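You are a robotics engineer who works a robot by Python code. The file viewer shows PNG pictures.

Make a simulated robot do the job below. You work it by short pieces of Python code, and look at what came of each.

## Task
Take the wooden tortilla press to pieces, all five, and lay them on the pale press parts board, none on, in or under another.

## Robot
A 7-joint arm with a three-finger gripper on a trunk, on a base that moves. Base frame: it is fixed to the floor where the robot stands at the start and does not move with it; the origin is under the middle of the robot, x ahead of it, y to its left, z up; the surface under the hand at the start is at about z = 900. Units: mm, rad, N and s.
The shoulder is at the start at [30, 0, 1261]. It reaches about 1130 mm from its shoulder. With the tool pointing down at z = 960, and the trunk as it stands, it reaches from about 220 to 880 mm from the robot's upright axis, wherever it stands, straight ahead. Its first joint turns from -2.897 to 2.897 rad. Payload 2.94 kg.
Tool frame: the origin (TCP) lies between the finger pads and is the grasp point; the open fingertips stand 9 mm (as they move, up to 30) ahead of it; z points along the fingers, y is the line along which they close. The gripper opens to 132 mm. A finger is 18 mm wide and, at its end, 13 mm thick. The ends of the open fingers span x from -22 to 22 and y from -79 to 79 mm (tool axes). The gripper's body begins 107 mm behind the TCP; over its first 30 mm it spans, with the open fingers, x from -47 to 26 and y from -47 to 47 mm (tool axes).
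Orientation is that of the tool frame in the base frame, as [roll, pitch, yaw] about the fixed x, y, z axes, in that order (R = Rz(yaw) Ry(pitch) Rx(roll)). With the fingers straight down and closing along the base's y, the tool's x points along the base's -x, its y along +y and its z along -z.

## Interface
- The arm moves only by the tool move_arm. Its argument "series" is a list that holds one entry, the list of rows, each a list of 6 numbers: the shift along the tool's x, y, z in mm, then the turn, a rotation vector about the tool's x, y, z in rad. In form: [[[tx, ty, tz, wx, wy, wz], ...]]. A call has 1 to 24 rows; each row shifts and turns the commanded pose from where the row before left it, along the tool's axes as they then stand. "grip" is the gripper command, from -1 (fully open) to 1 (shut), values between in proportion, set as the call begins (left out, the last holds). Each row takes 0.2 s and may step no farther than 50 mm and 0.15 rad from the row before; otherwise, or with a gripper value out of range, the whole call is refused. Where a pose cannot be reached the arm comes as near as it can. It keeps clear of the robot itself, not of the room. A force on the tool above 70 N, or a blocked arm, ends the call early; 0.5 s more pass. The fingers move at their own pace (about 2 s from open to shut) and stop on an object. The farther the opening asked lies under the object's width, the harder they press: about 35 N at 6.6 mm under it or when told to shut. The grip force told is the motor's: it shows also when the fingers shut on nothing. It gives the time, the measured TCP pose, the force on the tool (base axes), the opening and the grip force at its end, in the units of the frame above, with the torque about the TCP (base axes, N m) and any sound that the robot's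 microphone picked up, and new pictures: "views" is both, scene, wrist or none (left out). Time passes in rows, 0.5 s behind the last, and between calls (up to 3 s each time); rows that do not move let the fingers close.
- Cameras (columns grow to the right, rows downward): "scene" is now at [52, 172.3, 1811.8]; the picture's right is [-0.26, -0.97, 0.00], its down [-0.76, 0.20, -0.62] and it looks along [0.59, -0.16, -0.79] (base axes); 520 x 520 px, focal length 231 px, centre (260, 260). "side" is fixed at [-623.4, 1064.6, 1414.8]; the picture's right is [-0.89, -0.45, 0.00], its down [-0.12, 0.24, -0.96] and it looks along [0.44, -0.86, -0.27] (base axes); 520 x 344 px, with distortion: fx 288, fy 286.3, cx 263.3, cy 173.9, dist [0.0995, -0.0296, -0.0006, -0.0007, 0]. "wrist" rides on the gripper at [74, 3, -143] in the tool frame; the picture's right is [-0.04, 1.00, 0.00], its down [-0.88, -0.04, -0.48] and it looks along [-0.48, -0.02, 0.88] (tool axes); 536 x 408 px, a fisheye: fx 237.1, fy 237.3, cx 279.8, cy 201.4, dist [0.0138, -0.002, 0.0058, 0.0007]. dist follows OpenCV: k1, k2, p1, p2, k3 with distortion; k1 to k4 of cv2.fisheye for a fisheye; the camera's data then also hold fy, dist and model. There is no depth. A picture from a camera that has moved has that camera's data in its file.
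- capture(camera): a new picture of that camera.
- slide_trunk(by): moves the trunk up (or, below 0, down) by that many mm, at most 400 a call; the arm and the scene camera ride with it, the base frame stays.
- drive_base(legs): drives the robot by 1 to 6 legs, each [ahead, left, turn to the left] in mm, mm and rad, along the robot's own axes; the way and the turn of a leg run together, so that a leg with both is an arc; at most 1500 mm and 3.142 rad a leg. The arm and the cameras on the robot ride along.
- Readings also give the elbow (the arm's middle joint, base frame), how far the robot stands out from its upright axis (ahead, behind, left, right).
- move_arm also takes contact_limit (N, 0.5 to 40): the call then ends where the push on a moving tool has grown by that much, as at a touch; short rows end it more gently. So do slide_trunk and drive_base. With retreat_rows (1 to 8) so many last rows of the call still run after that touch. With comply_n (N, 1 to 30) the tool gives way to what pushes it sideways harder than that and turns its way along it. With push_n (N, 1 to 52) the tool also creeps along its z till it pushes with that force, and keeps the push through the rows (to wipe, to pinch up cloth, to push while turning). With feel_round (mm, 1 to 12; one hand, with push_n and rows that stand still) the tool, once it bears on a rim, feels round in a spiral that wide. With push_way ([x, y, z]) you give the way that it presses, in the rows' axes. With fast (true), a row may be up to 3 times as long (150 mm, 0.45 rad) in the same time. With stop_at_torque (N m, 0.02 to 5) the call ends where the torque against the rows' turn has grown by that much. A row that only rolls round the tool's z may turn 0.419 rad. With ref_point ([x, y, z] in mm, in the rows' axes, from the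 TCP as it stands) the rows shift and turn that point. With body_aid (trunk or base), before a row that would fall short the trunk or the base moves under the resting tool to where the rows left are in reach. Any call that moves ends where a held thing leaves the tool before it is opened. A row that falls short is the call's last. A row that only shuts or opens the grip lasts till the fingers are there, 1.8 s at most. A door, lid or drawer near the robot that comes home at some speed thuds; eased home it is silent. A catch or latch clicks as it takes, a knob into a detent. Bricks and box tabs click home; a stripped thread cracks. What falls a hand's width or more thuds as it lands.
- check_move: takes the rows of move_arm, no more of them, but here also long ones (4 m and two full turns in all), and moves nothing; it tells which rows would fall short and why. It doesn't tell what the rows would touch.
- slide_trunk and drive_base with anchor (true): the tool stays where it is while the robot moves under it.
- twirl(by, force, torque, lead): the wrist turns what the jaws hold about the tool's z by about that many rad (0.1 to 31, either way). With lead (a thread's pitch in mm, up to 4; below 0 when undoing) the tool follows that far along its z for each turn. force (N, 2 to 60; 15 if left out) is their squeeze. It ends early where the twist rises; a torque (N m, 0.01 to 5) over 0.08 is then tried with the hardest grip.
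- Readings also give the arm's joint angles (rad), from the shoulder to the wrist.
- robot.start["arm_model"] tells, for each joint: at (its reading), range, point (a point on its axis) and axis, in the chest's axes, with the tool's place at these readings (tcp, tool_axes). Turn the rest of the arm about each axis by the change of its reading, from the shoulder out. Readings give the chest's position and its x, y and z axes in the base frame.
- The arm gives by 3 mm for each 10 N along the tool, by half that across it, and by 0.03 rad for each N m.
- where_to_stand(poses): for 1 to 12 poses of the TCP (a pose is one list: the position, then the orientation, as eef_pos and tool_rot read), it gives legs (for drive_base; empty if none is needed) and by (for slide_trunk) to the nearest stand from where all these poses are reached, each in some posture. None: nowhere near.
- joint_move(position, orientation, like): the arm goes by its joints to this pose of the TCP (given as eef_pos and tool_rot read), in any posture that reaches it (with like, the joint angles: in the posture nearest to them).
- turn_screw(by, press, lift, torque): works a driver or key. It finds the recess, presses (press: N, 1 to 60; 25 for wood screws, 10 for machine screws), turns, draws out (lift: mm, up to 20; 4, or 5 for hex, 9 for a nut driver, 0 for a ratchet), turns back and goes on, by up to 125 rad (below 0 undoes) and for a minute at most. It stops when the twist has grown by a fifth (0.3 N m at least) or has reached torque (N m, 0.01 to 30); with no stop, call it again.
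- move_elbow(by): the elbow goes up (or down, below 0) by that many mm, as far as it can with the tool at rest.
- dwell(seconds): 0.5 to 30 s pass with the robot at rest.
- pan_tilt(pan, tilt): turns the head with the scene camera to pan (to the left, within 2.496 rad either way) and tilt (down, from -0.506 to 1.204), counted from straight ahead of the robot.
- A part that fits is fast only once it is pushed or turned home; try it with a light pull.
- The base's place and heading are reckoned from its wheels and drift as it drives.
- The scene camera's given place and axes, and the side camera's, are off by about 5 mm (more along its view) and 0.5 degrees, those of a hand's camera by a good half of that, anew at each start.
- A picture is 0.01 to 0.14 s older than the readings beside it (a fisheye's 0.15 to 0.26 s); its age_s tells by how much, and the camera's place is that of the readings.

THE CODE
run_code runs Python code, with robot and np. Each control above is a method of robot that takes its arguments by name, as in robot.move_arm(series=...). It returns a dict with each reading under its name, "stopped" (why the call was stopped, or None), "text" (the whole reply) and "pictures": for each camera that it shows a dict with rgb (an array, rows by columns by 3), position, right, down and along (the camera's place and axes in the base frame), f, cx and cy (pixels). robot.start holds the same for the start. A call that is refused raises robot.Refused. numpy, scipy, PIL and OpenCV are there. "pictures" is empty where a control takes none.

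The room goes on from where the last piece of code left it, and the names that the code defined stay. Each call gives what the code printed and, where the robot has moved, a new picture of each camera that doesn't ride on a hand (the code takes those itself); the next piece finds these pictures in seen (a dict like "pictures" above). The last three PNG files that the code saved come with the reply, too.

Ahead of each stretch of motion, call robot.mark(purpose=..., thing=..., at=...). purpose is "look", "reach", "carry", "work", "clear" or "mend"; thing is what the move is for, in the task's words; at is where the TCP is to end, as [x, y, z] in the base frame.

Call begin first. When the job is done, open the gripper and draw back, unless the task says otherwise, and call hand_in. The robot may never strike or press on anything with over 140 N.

Request:
begin()

```text
The code runs in /workdir/runs/start0.
t: 0.0
eef_pos: [563.5, 69.1, 1219.8]
tool_rot: [-3.138, -0.001, -3.141]
wrist_force: [0.3, 0.0, -0.1]
torque: [0.0, -0.03, 0.0]
opening: 132.3
grip_force: 0.1
joint angles: [-0.126, 0.003, 0.534, 1.541, 0.0, 1.059, 0.126]
elbow: [180.7, 20.4, 1656.2]
trunk travel left (down, up): [-325.0, 215.0]
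robot x, y, heading: [0.0, 3.1, 0.002]
stands out: [616.0, 270.0, 277.0, 270.0]
chest position: [5.6, 1.6, 1259.3]
chest axes: [[1.0, 0.0, -0.004], [0.0, 1.0, -0.0014], [0.004, 0.0014, 1.0]]
head pan, tilt: [-0.264, 0.904]
at 0 s; pictures: scene, side
```

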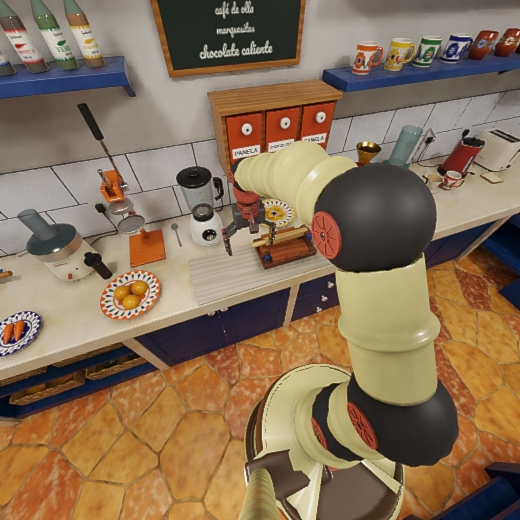

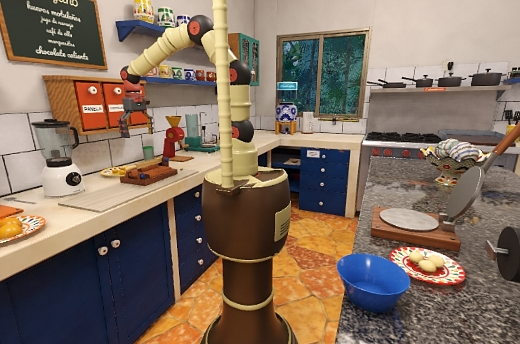

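```python
from PIL import Image
import cv2
print(robot.start.keys())
print(robot.start['arm_model'])
pics={}
for c in ['scene','side','wrist']:
    r=robot.capture(camera=c)
    p=r['pictures'][c]; pics[c]=p
    print(c,{k:v for k,v in p.items() if k!='rgb'})
def save(p,name,box=None,s=2):
    im=Image.fromarray(p['rgb'] if isinstance(p,dict) else p)
    if box: im=im.crop(box)
    im=im.resize((int(im.width*s),int(im.height*s)),Image.LANCZOS)
    im.save(name)
save(pics['scene'],'a.png',(170,180,350,320),6)
save(pics['side'],'b.png',(50,130,210,230),6)
save(pics['wrist'],'c.png',None,2)
```

```text
dict_keys(['stopped', 'text', 't', 'eef_pos', 'tool_rot', 'wrist_force', 'torque', 'opening', 'grip_force', 'joint angles', 'elbow', 'trunk travel left (down, up)', 'robot x, y, heading', 'stands out', 'chest position', 'chest axes', 'head pan, tilt', 'pictures', 'arm_model'])
{'at': [-0.12531, 0.00279, 0.53442, 1.54147, 0.0, 1.05976, 0.12531], 'range': [[-2.86234, 2.86234], [-1.46608, 2.05949], [-0.45379, 1.65806], [0.03491, 2.56563], [-2.86234, 2.86234], [-2.00713, 2.00713], [-3.00197, 3.00197]], 'point': [[25.7, -1.5, -176.8], [24.9, -1.7, 1.2], [24.7, -2.0, 224.8], [172.9, 16.5, 396.2], [307.6, 33.5, 368.9], [551.5, 64.4, 233.4], [552.0, 64.5, 163.4]], 'axis': [[0.004, 0.0014, -1.0], [-0.1249, 0.9922, 0.0009], [-0.1249, 0.9922, 0.0009], [-0.1249, 0.9922, 0.0009], [0.8689, 0.1098, -0.4827], [-0.125, 0.9922, 0.0008], [0.007, 0.0017, -1.0]], 'slides': [False, False, False, False, False, False, False], 'tcp': [553.4, 64.8, -34.6], 'tool_axes': [[-1.0, 0.0, -0.007], [0.0, 1.0, 0.0017], [0.007, 0.0017, -1.0]]}
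scene {'position': array([  52. ,  172.3, 1811.8]), 'right': array([-0.2602, -0.9655,  0.0024]), 'down': array([-0.7616,  0.2037, -0.6152]), 'along': array([ 0.5935, -0.1619, -0.7884]), 'f': 231.2, 'cx': 260.0, 'cy': 260.0, 'age_s': 0.031}
side {'position': array([-623.4, 1064.6, 1414.8]), 'right': array([-0.8906, -0.4548,  0.    ]), 'down': array([-0.1228,  0.2405, -0.9628]), 'along': array([ 0.4379, -0.8575, -0.2701]), 'f': 288.0, 'cx': 263.3, 'cy': 173.9, 'fy': 286.3, 'dist': array([ 0.0995, -0.0296, -0.0006, -0.0007,  0.    ]), 'model': 'radial', 'age_s': 0.028}
wrist {'position': array([ 489.7,   71.7, 1364. ]), 'right': array([ 0.0422,  0.9991, -0.0013]), 'down': array([ 0.8789, -0.0365,  0.4755]), 'along': array([ 0.475 , -0.0212, -0.8797]), 'f': 237.1, 'cx': 279.8, 'cy': 201.4, 'fy': 237.3, 'dist': array([ 0.0138, -0.002 ,  0.0058,  0.0007]), 'model': 'fisheye', 'age_s': 0.189}
at 0 s; pictures: a.png, b.png, c.png
```

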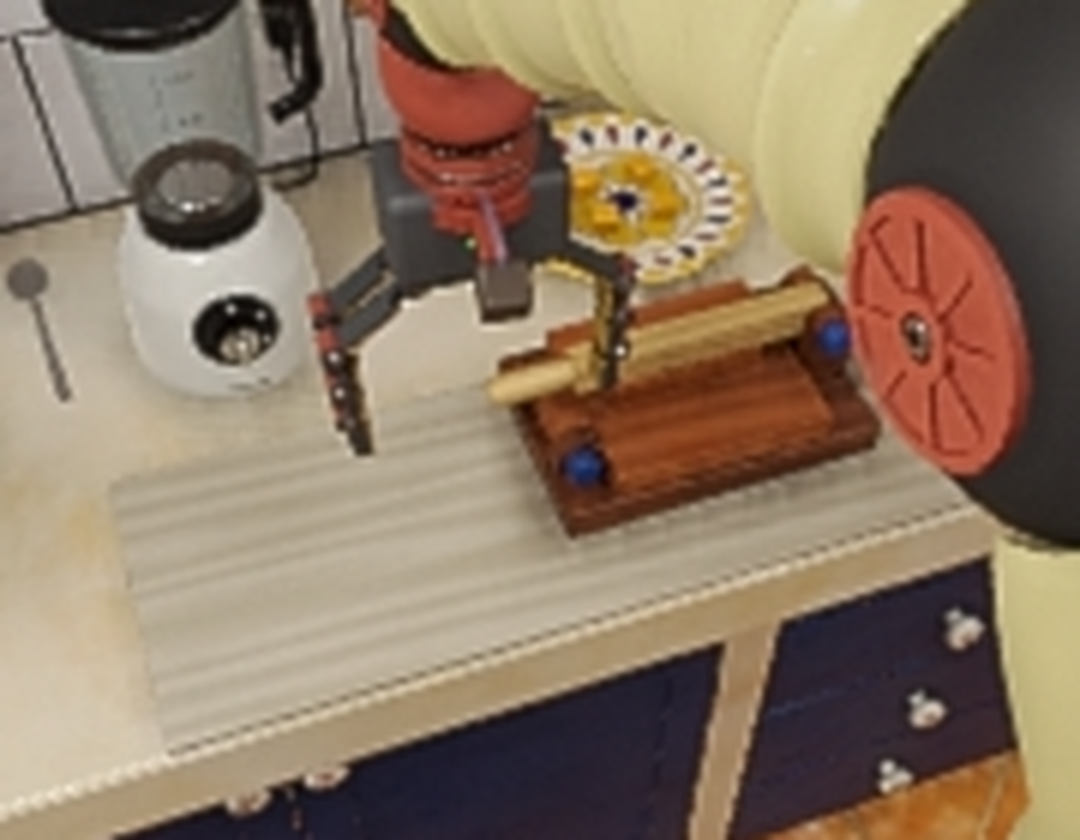

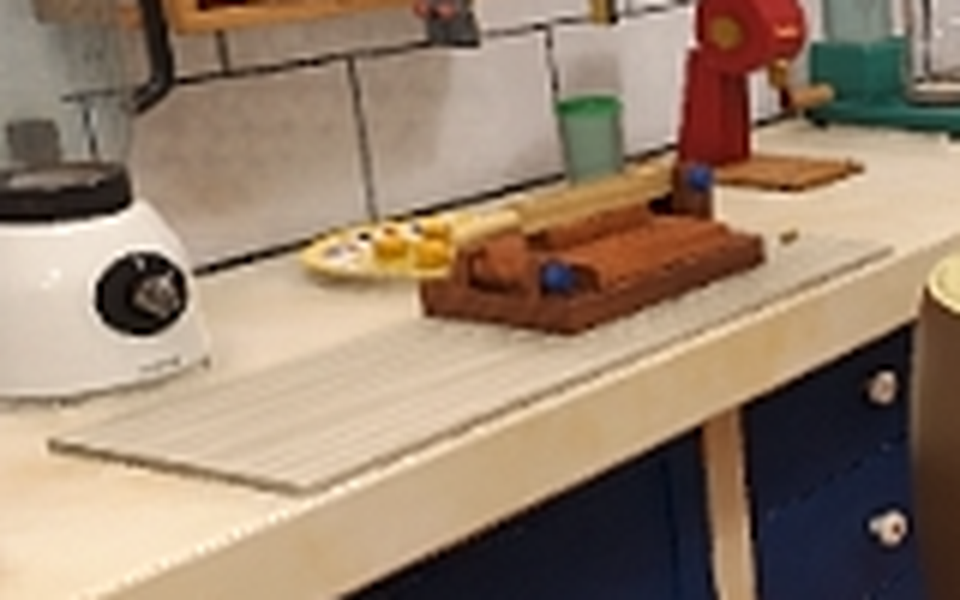

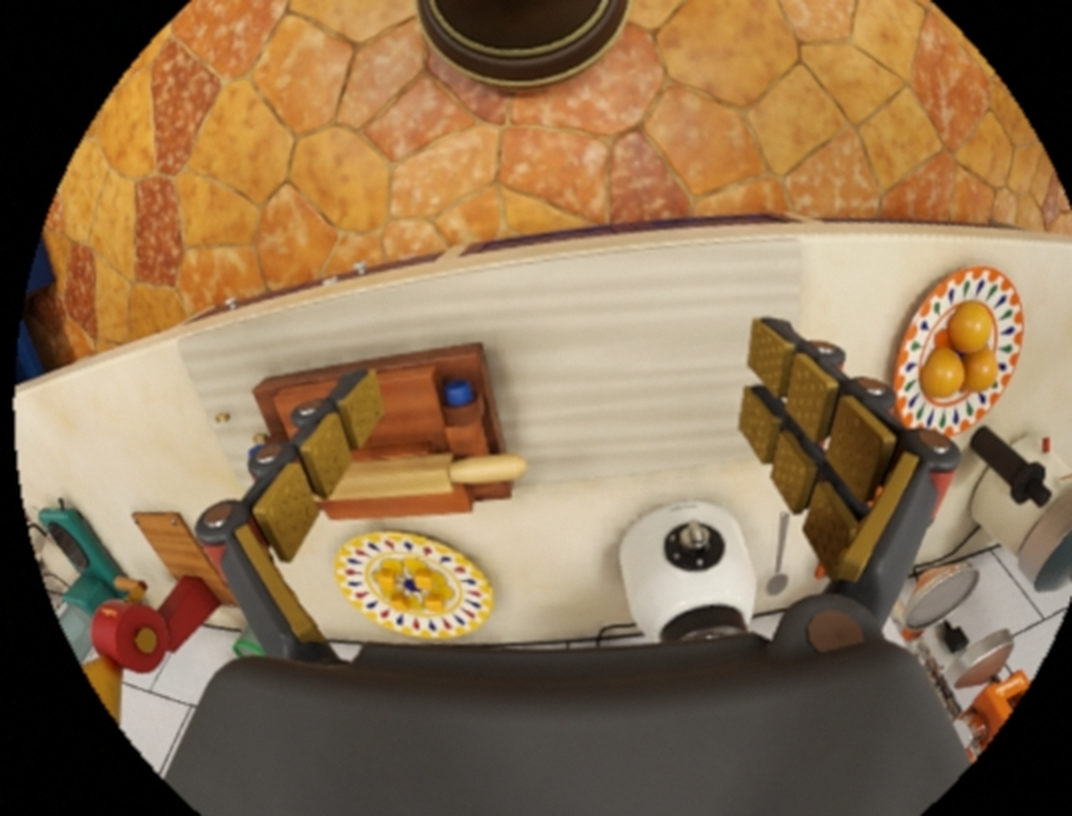

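```python
from scipy.spatial.transform import Rotation as Rot
def ray(p,u,v):
    f=p['f']; fy=p.get('fy',f); m=p.get('model')
    if m=='fisheye':
        K=np.array([[f,0,p['cx']],[0,fy,p['cy']],[0,0,1]])
        x,y=cv2.fisheye.undistortPoints(np.array([[[u,v]]],float),K,np.array(p['dist'],float))[0,0]
    elif m=='radial':
        K=np.array([[f,0,p['cx']],[0,fy,p['cy']],[0,0,1]])
        x,y=cv2.undistortPoints(np.array([[[u,v]]],float),K,np.array(p['dist'],float))[0,0]
    else:
        x=(u-p['cx'])/f;y=(v-p['cy'])/fy
    d=x*np.array(p['right'])+y*np.array(p['down'])+np.array(p['along'])
    return np.array(p['position'],float),d/np.linalg.norm(d)
def onz(p,u,v,z):
    o,d=ray(p,u,v); return o+d*(z-o[2])/d[2]
def onplane(p,u,v,pt,n):
    o,d=ray(p,u,v); n=np.array(n,float); return o+d*np.dot(np.array(pt)-o,n)/np.dot(d,n)
def proj(p,P):
    P=np.atleast_2d(np.array(P,float))-np.array(p['position'])
    c=np.stack([P@np.array(p['right']),P@np.array(p['down']),P@np.array(p['along'])],1)
    f=p['f']; fy=p.get('fy',f); m=p.get('model')
    K=np.array([[f,0,p['cx']],[0,fy,p['cy']],[0,0,1]])
    if m=='fisheye':
        r=np.hypot(c[:,0],c[:,1]); th=np.arctan2(r,c[:,2]); k=p['dist']
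        td=th*(1+k[0]*th**2+k[1]*th**4+k[2]*th**6+k[3]*th**8)
        return np.stack([f*td*c[:,0]/np.maximum(r,1e-9)+p['cx'],fy*td*c[:,1]/np.maximum(r,1e-9)+p['cy']],1)
    if m=='radial':
        return cv2.projectPoints(c,np.zeros(3),np.zeros(3),K,np.array(p['dist'],float))[0][:,0]
    return np.stack([f*c[:,0]/c[:,2]+p['cx'],fy*c[:,1]/c[:,2]+p['cy']],1)
def tri(obs):
    A=np.zeros((3,3));b=np.zeros(3);rs=[]
    for p,u,v in obs:
        o,d=ray(p,u,v);M=np.eye(3)-np.outer(d,d);A+=M;b+=M@o;rs.append((o,M))
    X=np.linalg.solve(A,b)
    return X.round(1),[round(float(np.linalg.norm(M@(X-o))),1) for o,M in rs]
def avg(cam,n=6):
    L=[robot.capture(camera=cam)['pictures'][cam] for i in range(n)]
    p=dict(L[-1]); p['rgb']=np.mean([l['rgb'].astype(float) for l in L],0).round().astype(np.uint8)
    return p
from PIL import ImageDraw
def zoom(p,name,box,s,grid=10,pts=None,lines=None,gain=1.0):
    a=np.clip(255*(p['rgb']/255.)**(1/gain),0,255).astype(np.uint8)
    im=Image.fromarray(a).crop(box); im=im.resize((int(im.width*s),int(im.height*s)),Image.BICUBIC)
    d=ImageDraw.Draw(im)
    T=lambda u,v:((u+0.5-box[0])*s,(v+0.5-box[1])*s)
    if grid:
        for u in range((box[0]//grid+1)*grid,box[2],grid):
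            x=T(u,0)[0]; d.line([(x,0),(x,8)],fill=(0,255,255)); d.text((x+2,8),str(u),fill=(0,255,255))
        for v in range((box[1]//grid+1)*grid,box[3],grid):
            y=T(0,v)[1]; d.line([(0,y),(8,y)],fill=(0,255,255)); d.text((10,y-5),str(v),fill=(0,255,255))
    if pts is not None:
        for u,v in proj(p,pts):
            x,y=T(u,v); d.ellipse([x-3,y-3,x+3,y+3],outline=(0,255,0))
    if lines is not None:
        for A,B in lines:
            q=proj(p,np.linspace(A,B,12)); d.line([T(*k) for k in q],fill=(0,255,0))
    im.save(name)
P0={c:avg(c,8) for c in ['scene','side','wrist']}
zoom(P0['scene'],'a.png',(240,210,330,280),12,gain=1.3)
zoom(P0['side'],'b.png',(110,145,205,200),12,gain=1.3)
zoom(P0['wrist'],'c.png',(80,150,280,280),6,gain=1.3)
```

```text
at 0 s; pictures: a.png, b.png, c.png
```

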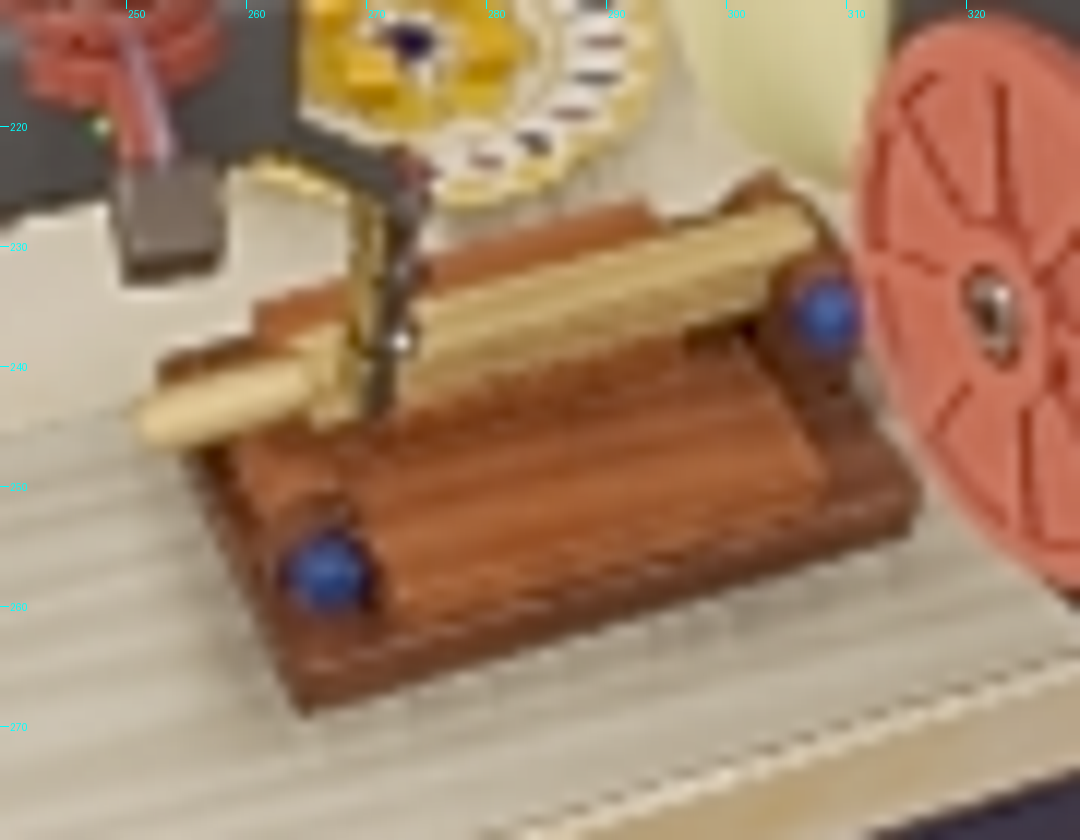

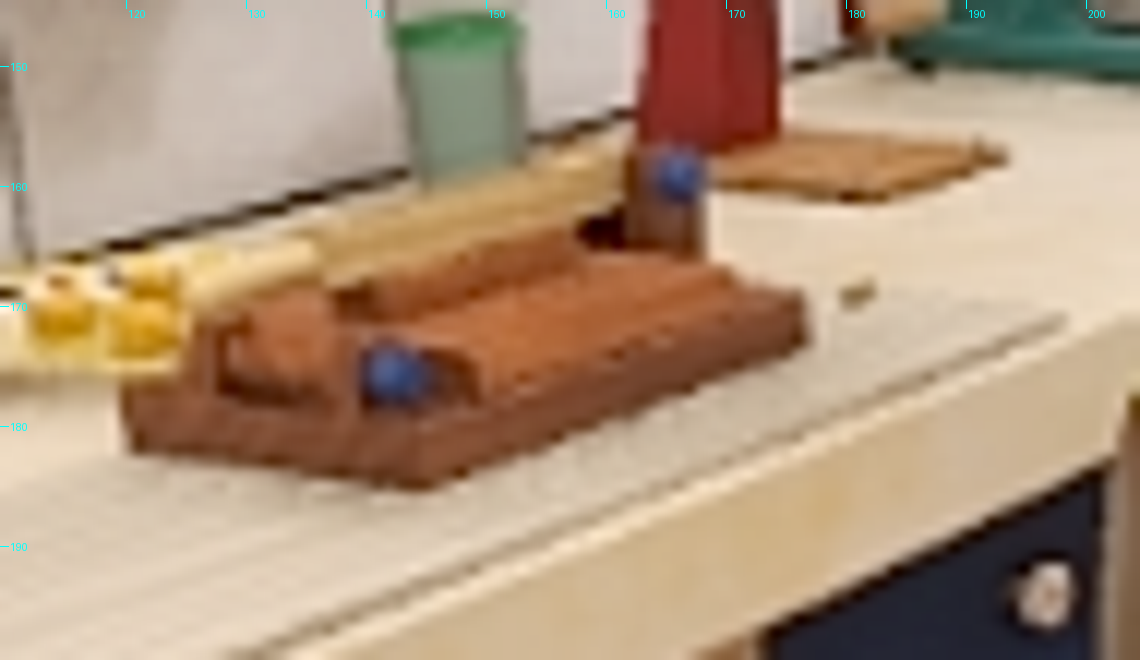

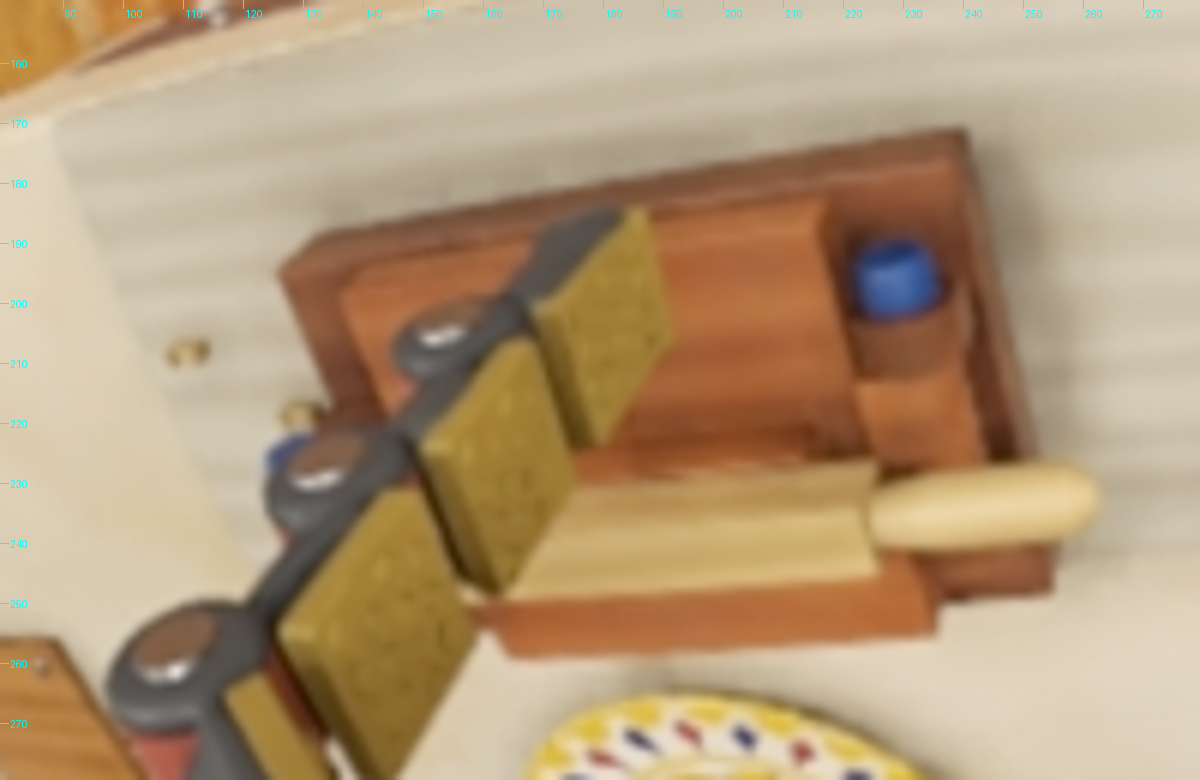

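```python
S,D,W=P0['scene'],P0['side'],P0['wrist']
print('pinL',tri([(S,266.6,257.3),(D,142.3,175.6),(W,229,196)]))
print('pinL',tri([(S,266.6,257.3),(W,229,196)]))
print('pinR',tri([(S,308.3,235.8),(D,166,159)]))
print('pinR',tri([(S,308.3,235.8),(D,166,159),(W,128,226)]))
print('base near-left bottom',tri([(S,265,269),(D,145,185.3),(W,240,170.7)]))
print('base near-left top',tri([(S,264.5,265.5),(D,144.5,180),(W,238.5,175.5)]))
print('base near-right top',tri([(S,316,250),(D,176.5,168.7),(W,126,194.5)]))
print('base far-left top',tri([(S,252.7,239.5),(D,119.5,177),(W,255,248.5)]))
print('lever tip',tri([(S,250.7,245),(W,263,232)]))
print('brass',tri([(D,181,169),(W,110.5,208.3)]))
for nm,(u,v) in dict(b1=(110.5,208.3),b2=(129.5,218.5),nr=(88.5,169.5),fr=(122,246)).items(): print(nm,onz(W,u,v,905))
for nm,(u,v) in dict(nl=(170+168/6,180+752/6),fl=(170+110/6,180+485/6)).items(): print(nm,onz(S,u,v,905))
for nm,(u,v) in dict(nl=(50+305/6,130+490/6),fl=(50+50/6,130+442/6),nr=(198,171),fr=(187,168.5)).items(): print(nm,onz(D,u,v,905))
for nm,(u,v) in dict(nl=(400,120),f=(300,239)).items(): print(nm,onz(W,u,v,905))
def ortho(p,z,xr,yr,s=2):
    xs=np.arange(xr[1],xr[0],-1/s); ys=np.arange(yr[1],yr[0],-1/s)
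    X,Y=np.meshgrid(xs,ys,indexing='ij')
    uv=proj(p,np.stack([X.ravel(),Y.ravel(),np.full(X.size,z)],1)).astype(np.float32)
    im=cv2.remap(p['rgb'],uv[:,0].reshape(X.shape),uv[:,1].reshape(X.shape),cv2.INTER_CUBIC)
    im=Image.fromarray(im); d=ImageDraw.Draw(im)
    for x in range(int(np.ceil(xr[0]/50))*50,xr[1],50):
        r=(xr[1]-x)*s; d.line([(0,r),(12,r)],fill=(0,0,255)); d.text((14,r-5),str(x),fill=(0,0,255))
        for y in range(int(np.ceil(yr[0]/50))*50,yr[1],50):
            c=(yr[1]-y)*s; d.ellipse([c-1,r-1,c+1,r+1],fill=(0,0,255))
    for y in range(int(np.ceil(yr[0]/50))*50,yr[1],50):
        c=(yr[1]-y)*s; d.line([(c,0),(c,12)],fill=(0,0,255)); d.text((c+2,12),str(y),fill=(0,0,255))
    return im
ortho(W,905,(400,850),(-450,400),1.5).save('a.png')
ortho(S,905,(400,850),(-450,400),1.5).save('b.png')
```

```text
pinL (array([695.7, -34.6, 962.3]), [3.0, 3.4, 4.7])
pinL (array([675.6, -28.1, 992.8]), [0.7, 0.7])
pinR (array([ 738.6, -254.4, 1009.5]), [0.3, 0.3])
pinR (array([ 729.8, -251.6, 1013.6]), [3.8, 5.0, 7.0])
base near-left bottom (array([663.3, -17.5, 915.2]), [4.8, 3.4, 5.3])
base near-left top (array([660.6, -14.8, 947.3]), [4.7, 2.6, 5.0])
base near-right top (array([ 687. , -286.1,  947.1]), [4.0, 3.1, 4.9])
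base far-left top (array([842.3,  -2.2, 942.2]), [3.0, 1.7, 3.2])
lever tip (array([ 705. ,   36. , 1063.6]), [0.1, 0.1])
brass (array([ 734.5, -378.6,  917.8]), [4.6, 4.6])
b1 [ 739.70916147 -396.72407252  905.        ]
b2 [ 772.57244065 -341.11216926  905.        ]
nr [ 623.31655625 -430.0664812   905.        ]
fr [ 868.46443364 -414.21941121  905.        ]
nl [564.32140546 308.82328542 905.        ]
fl [821.35194691 330.56453995 905.        ]
nl [555.15046312 316.8567585  905.        ]
fl [814.82126211 337.33790228 905.        ]
nr [ 629.35809758 -417.96144234  905.        ]
fr [ 740.37116438 -436.60029814  905.        ]
nl [556.80365995 317.12385053 905.        ]
f [843.42596219 105.37724832 905.        ]
at 0 s; pictures: a.png, b.png
```

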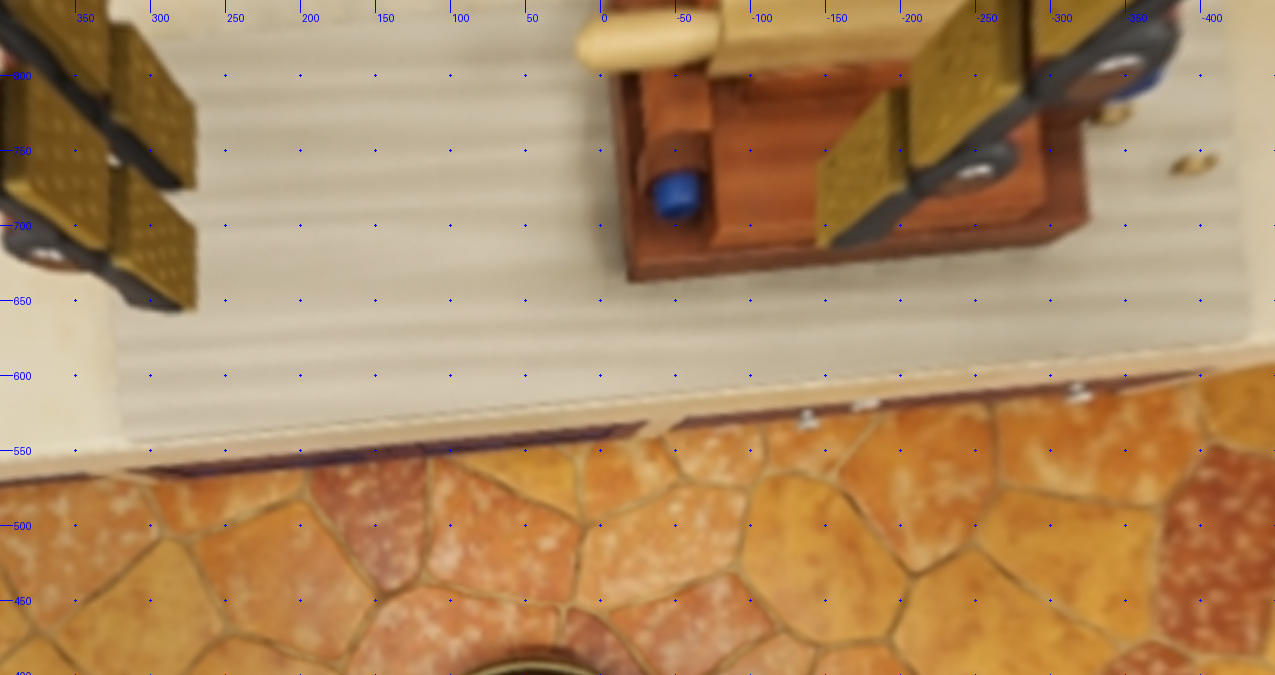

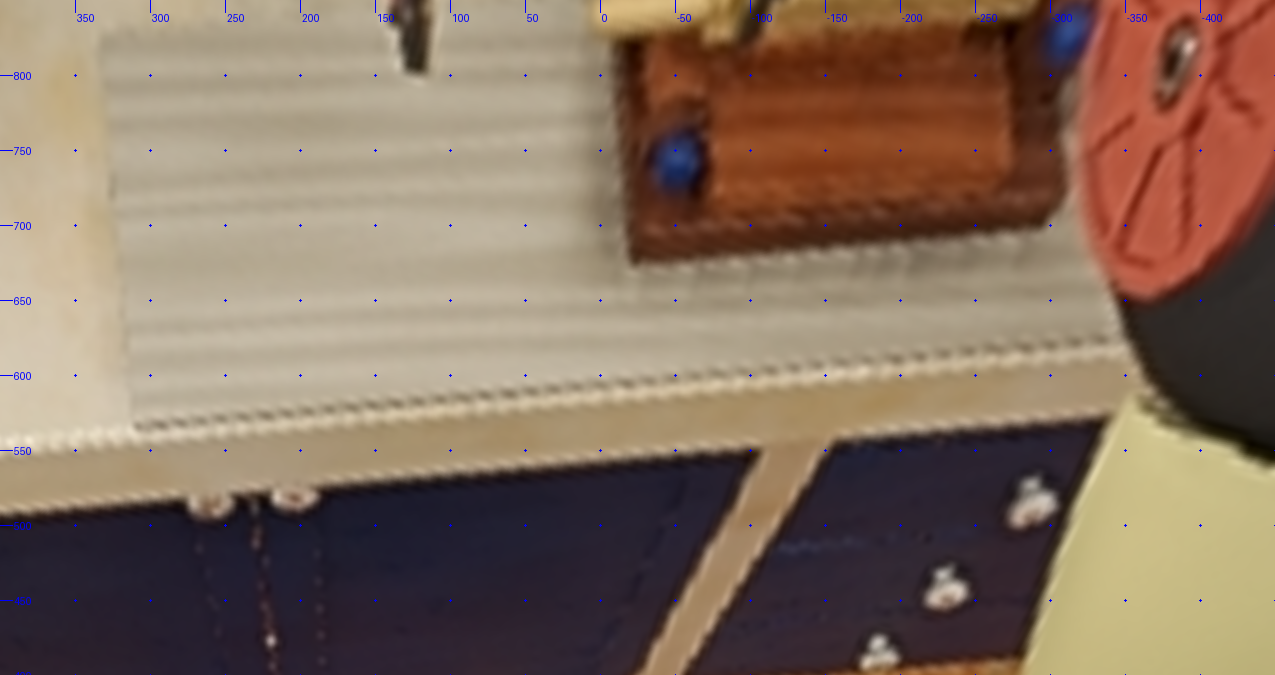

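```python
last=dict(robot.start)
def Rof(r): return Rot.from_euler('xyz',r['tool_rot']).as_matrix()
def Rt(yaw,tilt=0,roll=0):
    # tool down, yawed about z; tilt>0: fingers point forward (away from robot)
    return (Rot.from_euler('z',yaw,degrees=True)*Rot.from_euler('x',roll,degrees=True)*Rot.from_euler('y',-tilt,degrees=True)).as_matrix()@np.diag([-1.,1,-1])
def mkrows(way,p0=None,R0=None,step=40,astep=0.12,ease=True,blend=0):
    p=np.array(last['eef_pos'] if p0 is None else p0,float); R=Rof(last) if R0 is None else R0
    Ps=[p];Rs=[R]
    for P,Rw in way:
        Rw=Rs[-1] if Rw is None else Rw
        pa,Ra=Ps[-1],Rs[-1]; rv=Rot.from_matrix(Ra.T@Rw).as_rotvec(); P=np.array(P,float)
        n=max(2,int(max(np.linalg.norm(P-pa),np.linalg.norm(rv)*step/astep)))
        for k in range(1,n+1):
            Ps.append(pa+(P-pa)*k/n); Rs.append(Ra@Rot.from_rotvec(rv*k/n).as_matrix())
    Ps=np.array(Ps)
    if blend:
        Q=Ps.copy()
        for i in range(len(Ps)):
            w=min(blend,i,len(Ps)-1-i); Q[i]=Ps[i-w:i+w+1].mean(0)
        Ps=Q
    ds=[max(np.linalg.norm(Ps[i+1]-Ps[i])/step,Rot.from_matrix(Rs[i].T@Rs[i+1]).magnitude()/astep) for i in range(len(Ps)-1)]
    s=np.r_[0,np.cumsum(ds)]; L=s[-1]
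    if ease and L>1.5:
        n=int(np.ceil(L+1.4)); w=np.ones(n); w[0]=0.5; w[-1]=0.35
        if n>3: w[-2]=0.75
    else:
        n=max(1,int(np.ceil(L))); w=np.ones(n)
    t=np.cumsum(w)/w.sum()*L
    rows=[];pc,Rc=p,R
    for tt in t:
        i=min(len(s)-1,np.searchsorted(s,tt-1e-9))
        rows.append(list(Rc.T@(Ps[i]-pc))+list(Rot.from_matrix(Rc.T@Rs[i]).as_rotvec())); pc,Rc=Ps[i],Rs[i]
    return [[float(x) for x in r] for r in rows]
def show(r):
    print({k:(np.round(r[k],3).tolist() if r[k] is not None and not isinstance(r[k],str) else r[k]) for k in ['t','stopped','eef_pos','tool_rot','wrist_force','torque','opening','grip_force','joint angles'] if k in r})
    for l in r['text'].split('\n'):
        if any(w in l.lower() for w in ['sound','short','heard','stop','mean','touch']): print('  >',l)
def mv(rows,**kw):
    global last
    r=robot.move_arm(series=[rows],**kw); last=r; show(r); return r
def go(way,step=40,astep=0.12,blend=0,tail=0,**kw):
    return mv(mkrows(way,step=step,astep=astep,blend=blend)+[[0]*6]*tail,**kw)
def gcmd(op): return float(np.clip(1-2*op/132.3,-1,1))
# cabinet on the wall
print('cab',tri([(S,223,112),(D,75,78)]))
rows=mkrows([([620,-95,1150],Rt(5.2))])
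print(robot.check_move(series=[rows+mkrows([([730,-253,1020],None)],p0=[620,-95,1150],R0=Rt(5.2))])['text'])
robot.mark(purpose='reach',thing='lever pin of the tortilla press',at=[725,-253,1025])
r=mv(rows)
W1=avg('wrist'); S1=avg('scene'); D1=avg('side')
zoom(W1,'a.png',(130,110,400,310),4.5,gain=1.3)
zoom(W1,'b.png',(0,0,536,408),2,grid=50)
```

```text
cab (array([ 990.5,   54.6, 1478.2]), [4.0, 4.0])
every row is in reach
{'t': 2.6, 'stopped': None, 'eef_pos': [618.6, -96.1, 1151.6], 'tool_rot': [3.141, 0.001, -3.057], 'wrist_force': [0.6, 0.4, -0.3], 'torque': [0.0, -0.03, -0.01], 'opening': 132.3, 'grip_force': 0.0, 'joint angles': [0.164, 0.188, 0.552, 1.419, 0.0, 0.976, -0.25]}
at 3 s; pictures: scene, side, a.png, b.png
```

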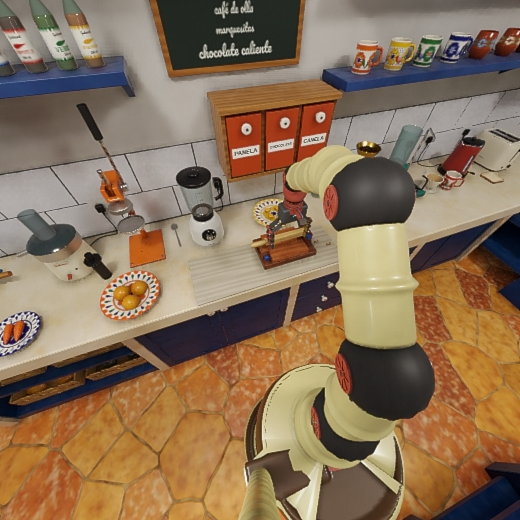

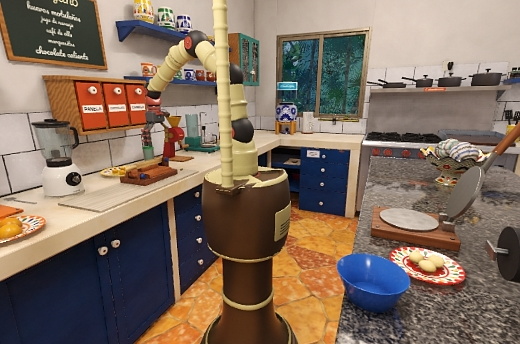

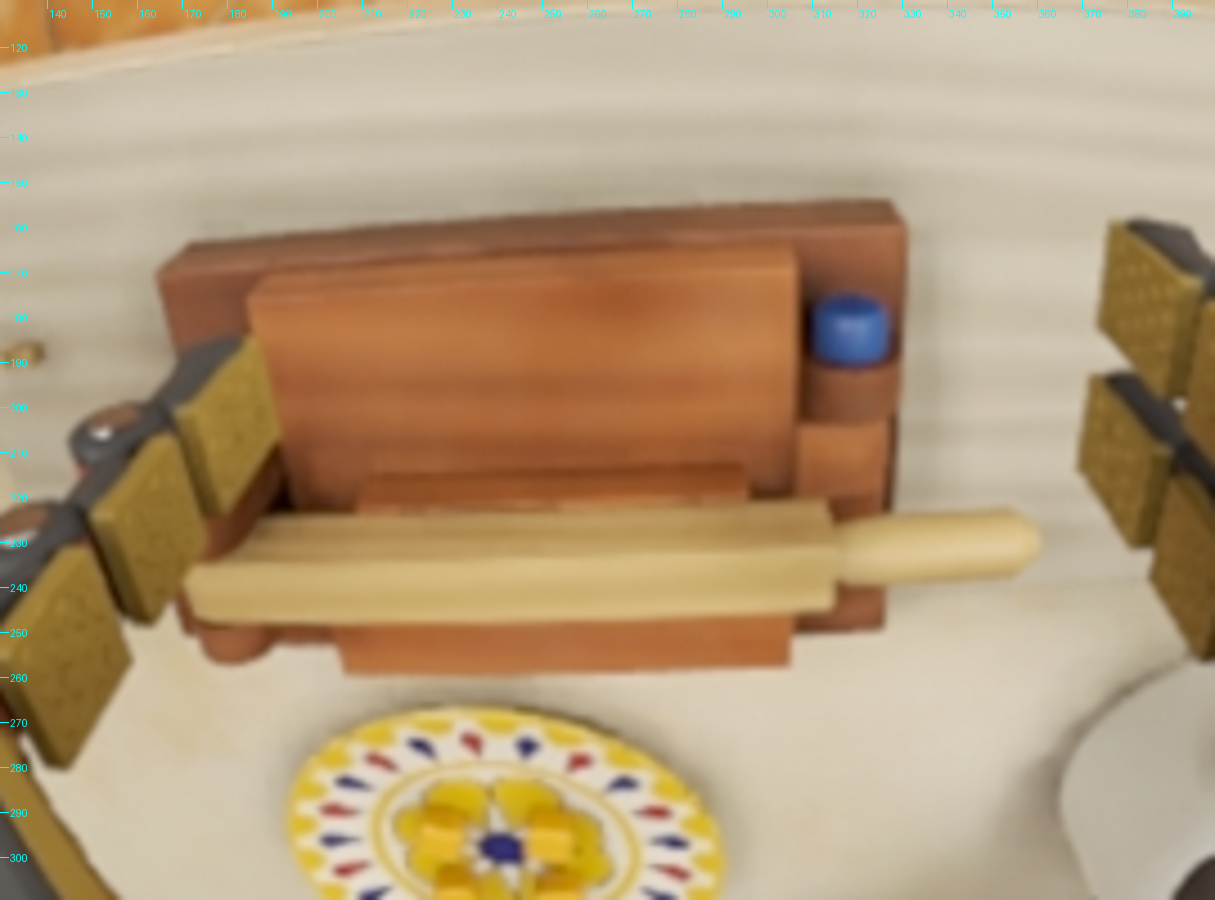

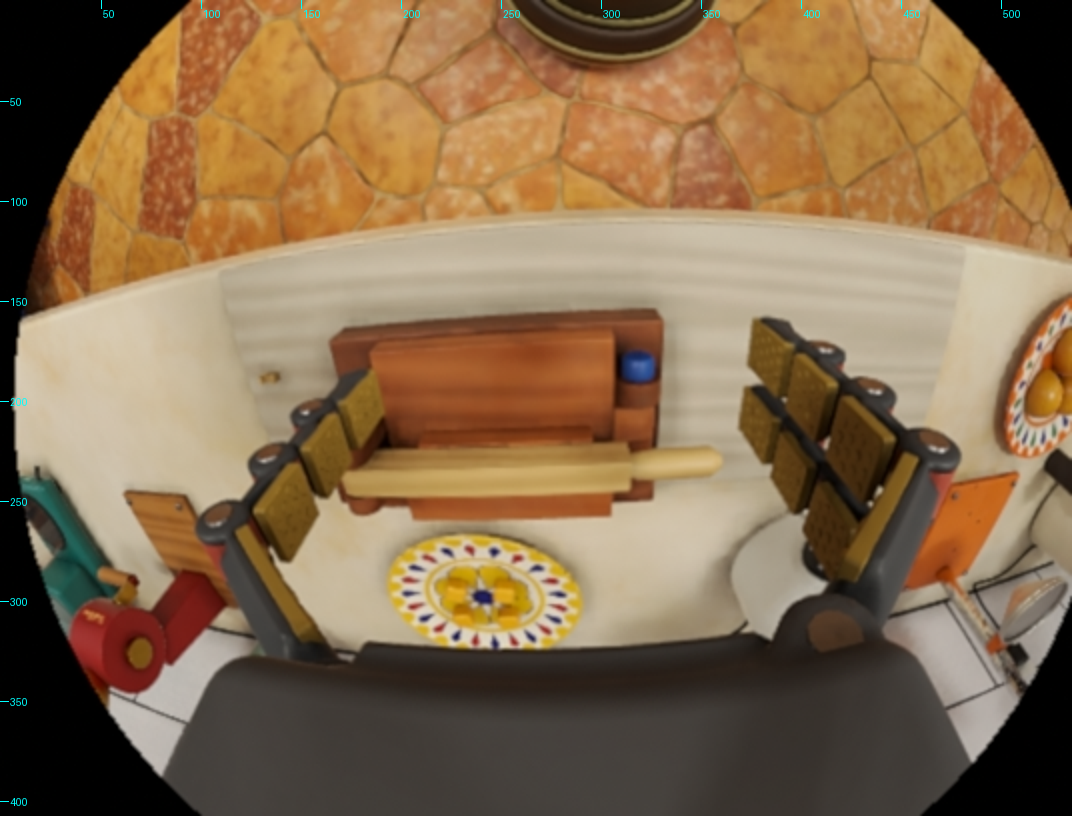

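```python
zoom(W1,'a.png',(285,145,365,265),9,gain=1.3)
zoom(W,'b.png',(200,160,270,265),10,gain=1.3)
zoom(S1,'c.png',(240,205,350,280),10,gain=1.3)
```

```text
at 3 s; pictures: a.png, b.png, c.png
```

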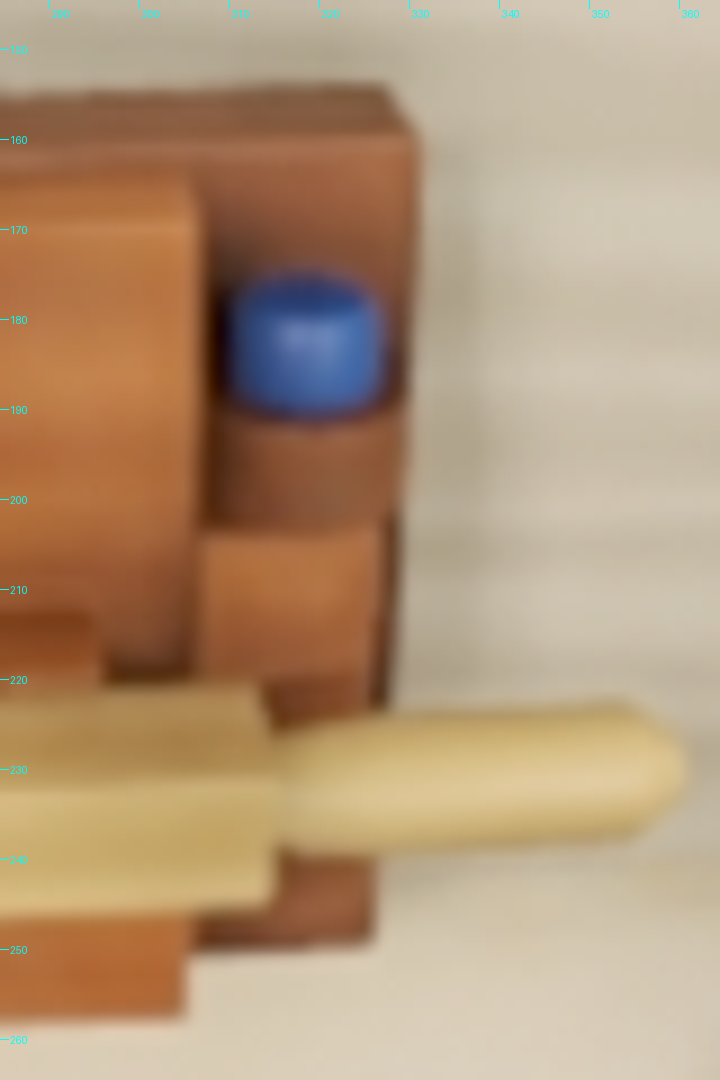

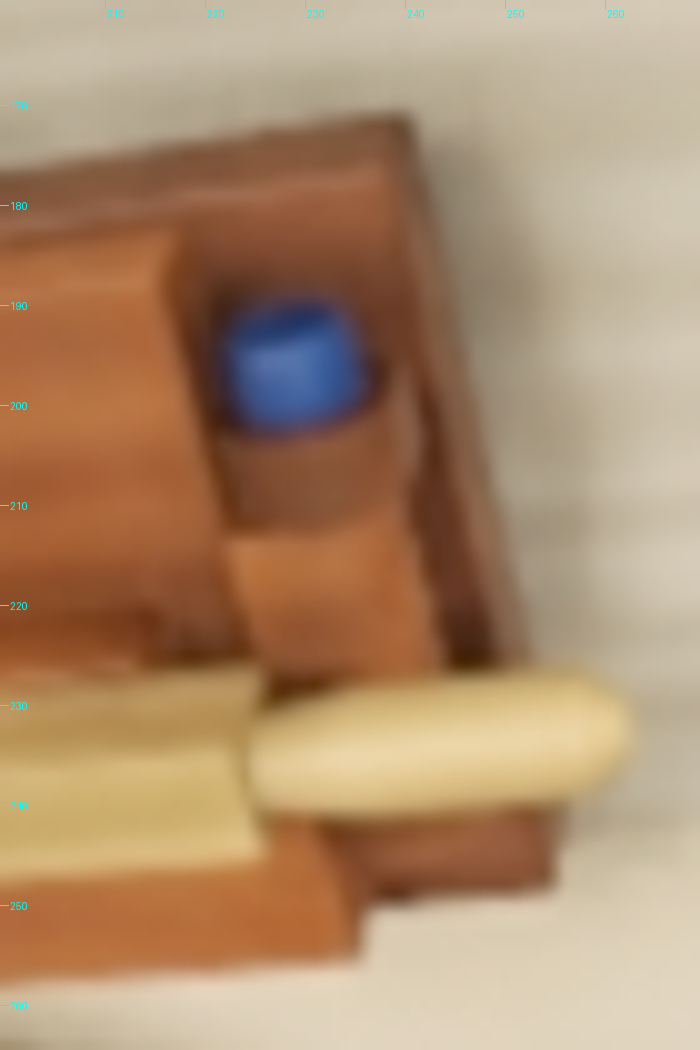

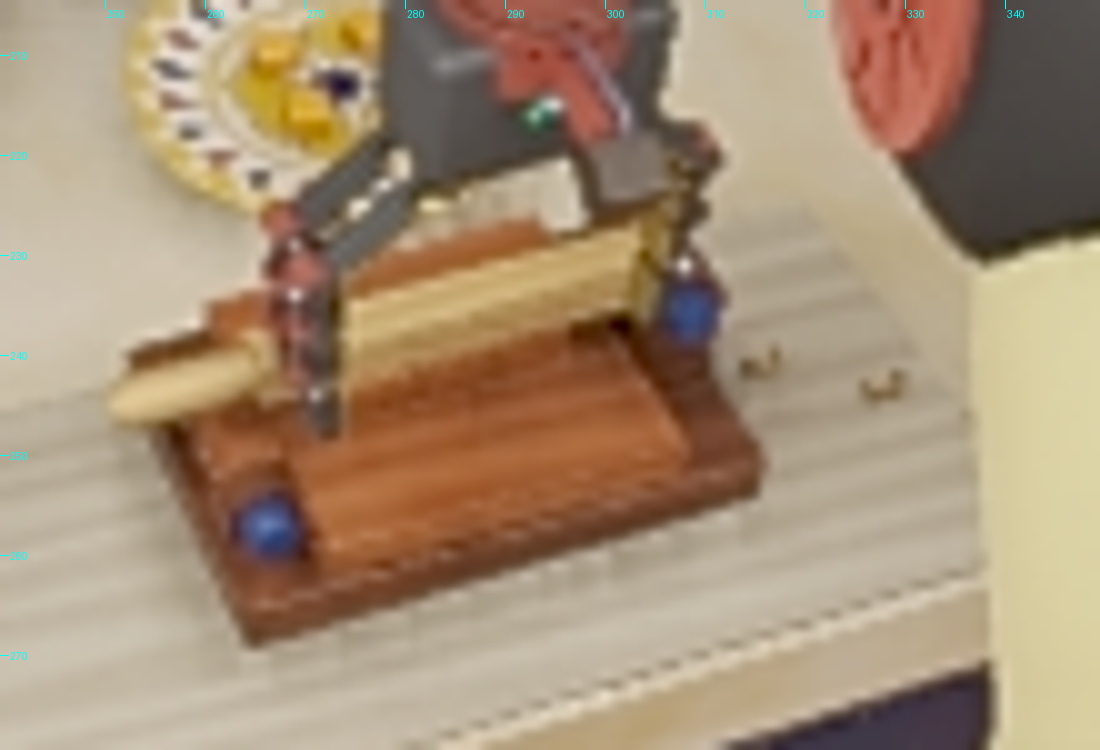

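```python
obs={
'base_nl_bot':[(W,240.5,170.8),(W1,327.5,154),(S,265,269),(D,145,185.3)],
'base_nl_top':[(W,238,175.7),(W1,331,159.6),(S,264.5,265.5),(D,144.5,180)],
'base_nr_top':[(W,126,194.5),(W1,164.5,170),(S,316,250),(D,176.5,168.7)],
'base_nr_bot':[(W,133,188.2),(W1,171.5,163.7),(S,315.3,254),(D,176.7,173)],
'base_fl_top':[(W,255,248.3),(W1,326,249.4),(S,252.3,240),(D,119.5,177)],
'lid_nl_top':[(W,215.6,187.6),(W1,306.5,169.5)],
'lid_fl_top':[(W,235.7,255.5),(W1,305,257.5),(S,260.4,234.8)],
'lid_fr_top':[(W,164.5,259),(W1,205.7,259.3),(S,293.3,226.2)],
'lid_nr_top':[(W,136.5,198.3),(W1,184.5,175.2)],
'pinL':[(W,229,196.2),(W1,318.7,182.8),(S,266.4,257.2),(D,142.3,175.6)],
'lever_tip':[(W,262.8,232),(W1,361,229.7),(S,250.3,245)],
'lever_top_far':[(W,226,245),(W1,315,245)],
'lever_top_near':[(W,223.5,234),(W1,315.3,230.7)],
'lever_bot_near':[(W,225.7,225.8),(W1,313,220.7)],
'rest_r':[(W,110.5,208.3),(W1,134.3,188),(S1,327.8,243.3),(D,181,169)],
'rest_l':[(W,129.5,218.5),(S1,315.5,240.8)],
'pinR':[(S,308.3,235.8),(D,166,159),(W,128,226)],
}
for k,o in obs.items():
    w=[x for x in o if x[0].get('model')=='fisheye']
    print(k,tri(o), tri(w) if len(w)>1 else '')
```

```text
base_nl_bot (array([659.4, -15.2, 918. ]), [2.4, 4.3, 7.0, 4.6]) (array([654.6, -14.9, 922.2]), [0.7, 0.7])
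base_nl_top (array([658.4, -14.3, 948.5]), [3.4, 3.4, 5.8, 3.8]) (array([654. , -15. , 951.3]), [0.0, 0.0])
base_nr_top (array([ 684.6, -285.7,  948.2]), [3.0, 4.6, 5.3, 4.6]) (array([ 682.5, -289.5,  945.2]), [0.8, 0.8])
base_nr_bot (array([ 683.6, -285. ,  919.1]), [3.2, 4.5, 4.9, 5.3]) (array([ 684.2, -292.6,  908.4]), [0.5, 0.5])
base_fl_top (array([837.1,   1.2, 945.2]), [2.1, 2.5, 2.9, 2.0]) (array([828.9,   1.1, 953.5]), [0.3, 0.3])
lid_nl_top (array([664.3, -55. , 976. ]), [0.9, 0.9]) (array([664.3, -55. , 976. ]), [0.9, 0.9])
lid_fl_top (array([830.7, -41.1, 977.2]), [2.0, 1.0, 2.8]) (array([832.3, -40.7, 973.5]), [0.3, 0.3])
lid_fr_top (array([ 852.1, -226.3,  971.3]), [1.9, 1.2, 2.7]) (array([ 853.5, -228.4,  967.9]), [0.7, 0.7])
lid_nr_top (array([ 680.8, -241.3,  971.4]), [0.8, 0.8]) (array([ 680.8, -241.3,  971.4]), [0.8, 0.8])
pinL (array([692.7, -32.9, 964.1]), [3.3, 3.8, 4.8, 4.2]) (array([686.8, -33.6, 969.6]), [0.6, 0.6])
lever_tip (array([ 736.9,   30.3, 1022.1]), [1.8, 2.0, 3.7]) (array([ 736.8,   30.3, 1019.1]), [0.1, 0.1])
lever_top_far (array([ 757.2,  -38.9, 1029.9]), [0.4, 0.4]) (array([ 757.2,  -38.9, 1029.9]), [0.4, 0.4])
lever_top_near (array([ 735.2,  -40.7, 1025.3]), [0.2, 0.2]) (array([ 735.2,  -40.7, 1025.3]), [0.2, 0.2])
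lever_bot_near (array([ 734.2,  -41.2, 1000.8]), [0.3, 0.3]) (array([ 734.2,  -41.2, 1000.8]), [0.3, 0.3])
rest_r (array([ 734.4, -379.7,  918.8]), [3.5, 4.6, 4.1, 5.9]) (array([ 730.1, -380.2,  921.1]), [0.8, 0.8])
rest_l (array([ 754.9, -314.1,  937.3]), [2.1, 2.1]) 
pinR (array([ 729.8, -251.6, 1013.6]), [3.8, 5.0, 7.0])
at 3 s; pictures: none, as the robot has not moved
```

```python
r=go([([675,-257,1105],Rt(5.2,12))],grip=gcmd(50))
W2=avg('wrist'); S2=avg('scene'); D2=avg('side')
zoom(W2,'a.png',(190,140,380,310),6,gain=1.3)
zoom(W2,'b.png',(0,0,536,408),2,grid=50)
zoom(D2,'c.png',(110,100,205,200),9,gain=1.3)
```

```text
{'t': 4.4, 'stopped': None, 'eef_pos': [676.1, -258.5, 1103.8], 'tool_rot': [3.134, 0.21, -3.046], 'wrist_force': [-0.4, -1.0, 0.0], 'torque': [-0.03, 0.01, 0.01], 'opening': 49.6, 'grip_force': 0.0, 'joint angles': [0.424, 0.349, 0.564, 1.272, 0.157, 0.777, -0.623]}
at 4 s; pictures: scene, side, a.png, b.png, c.png
```

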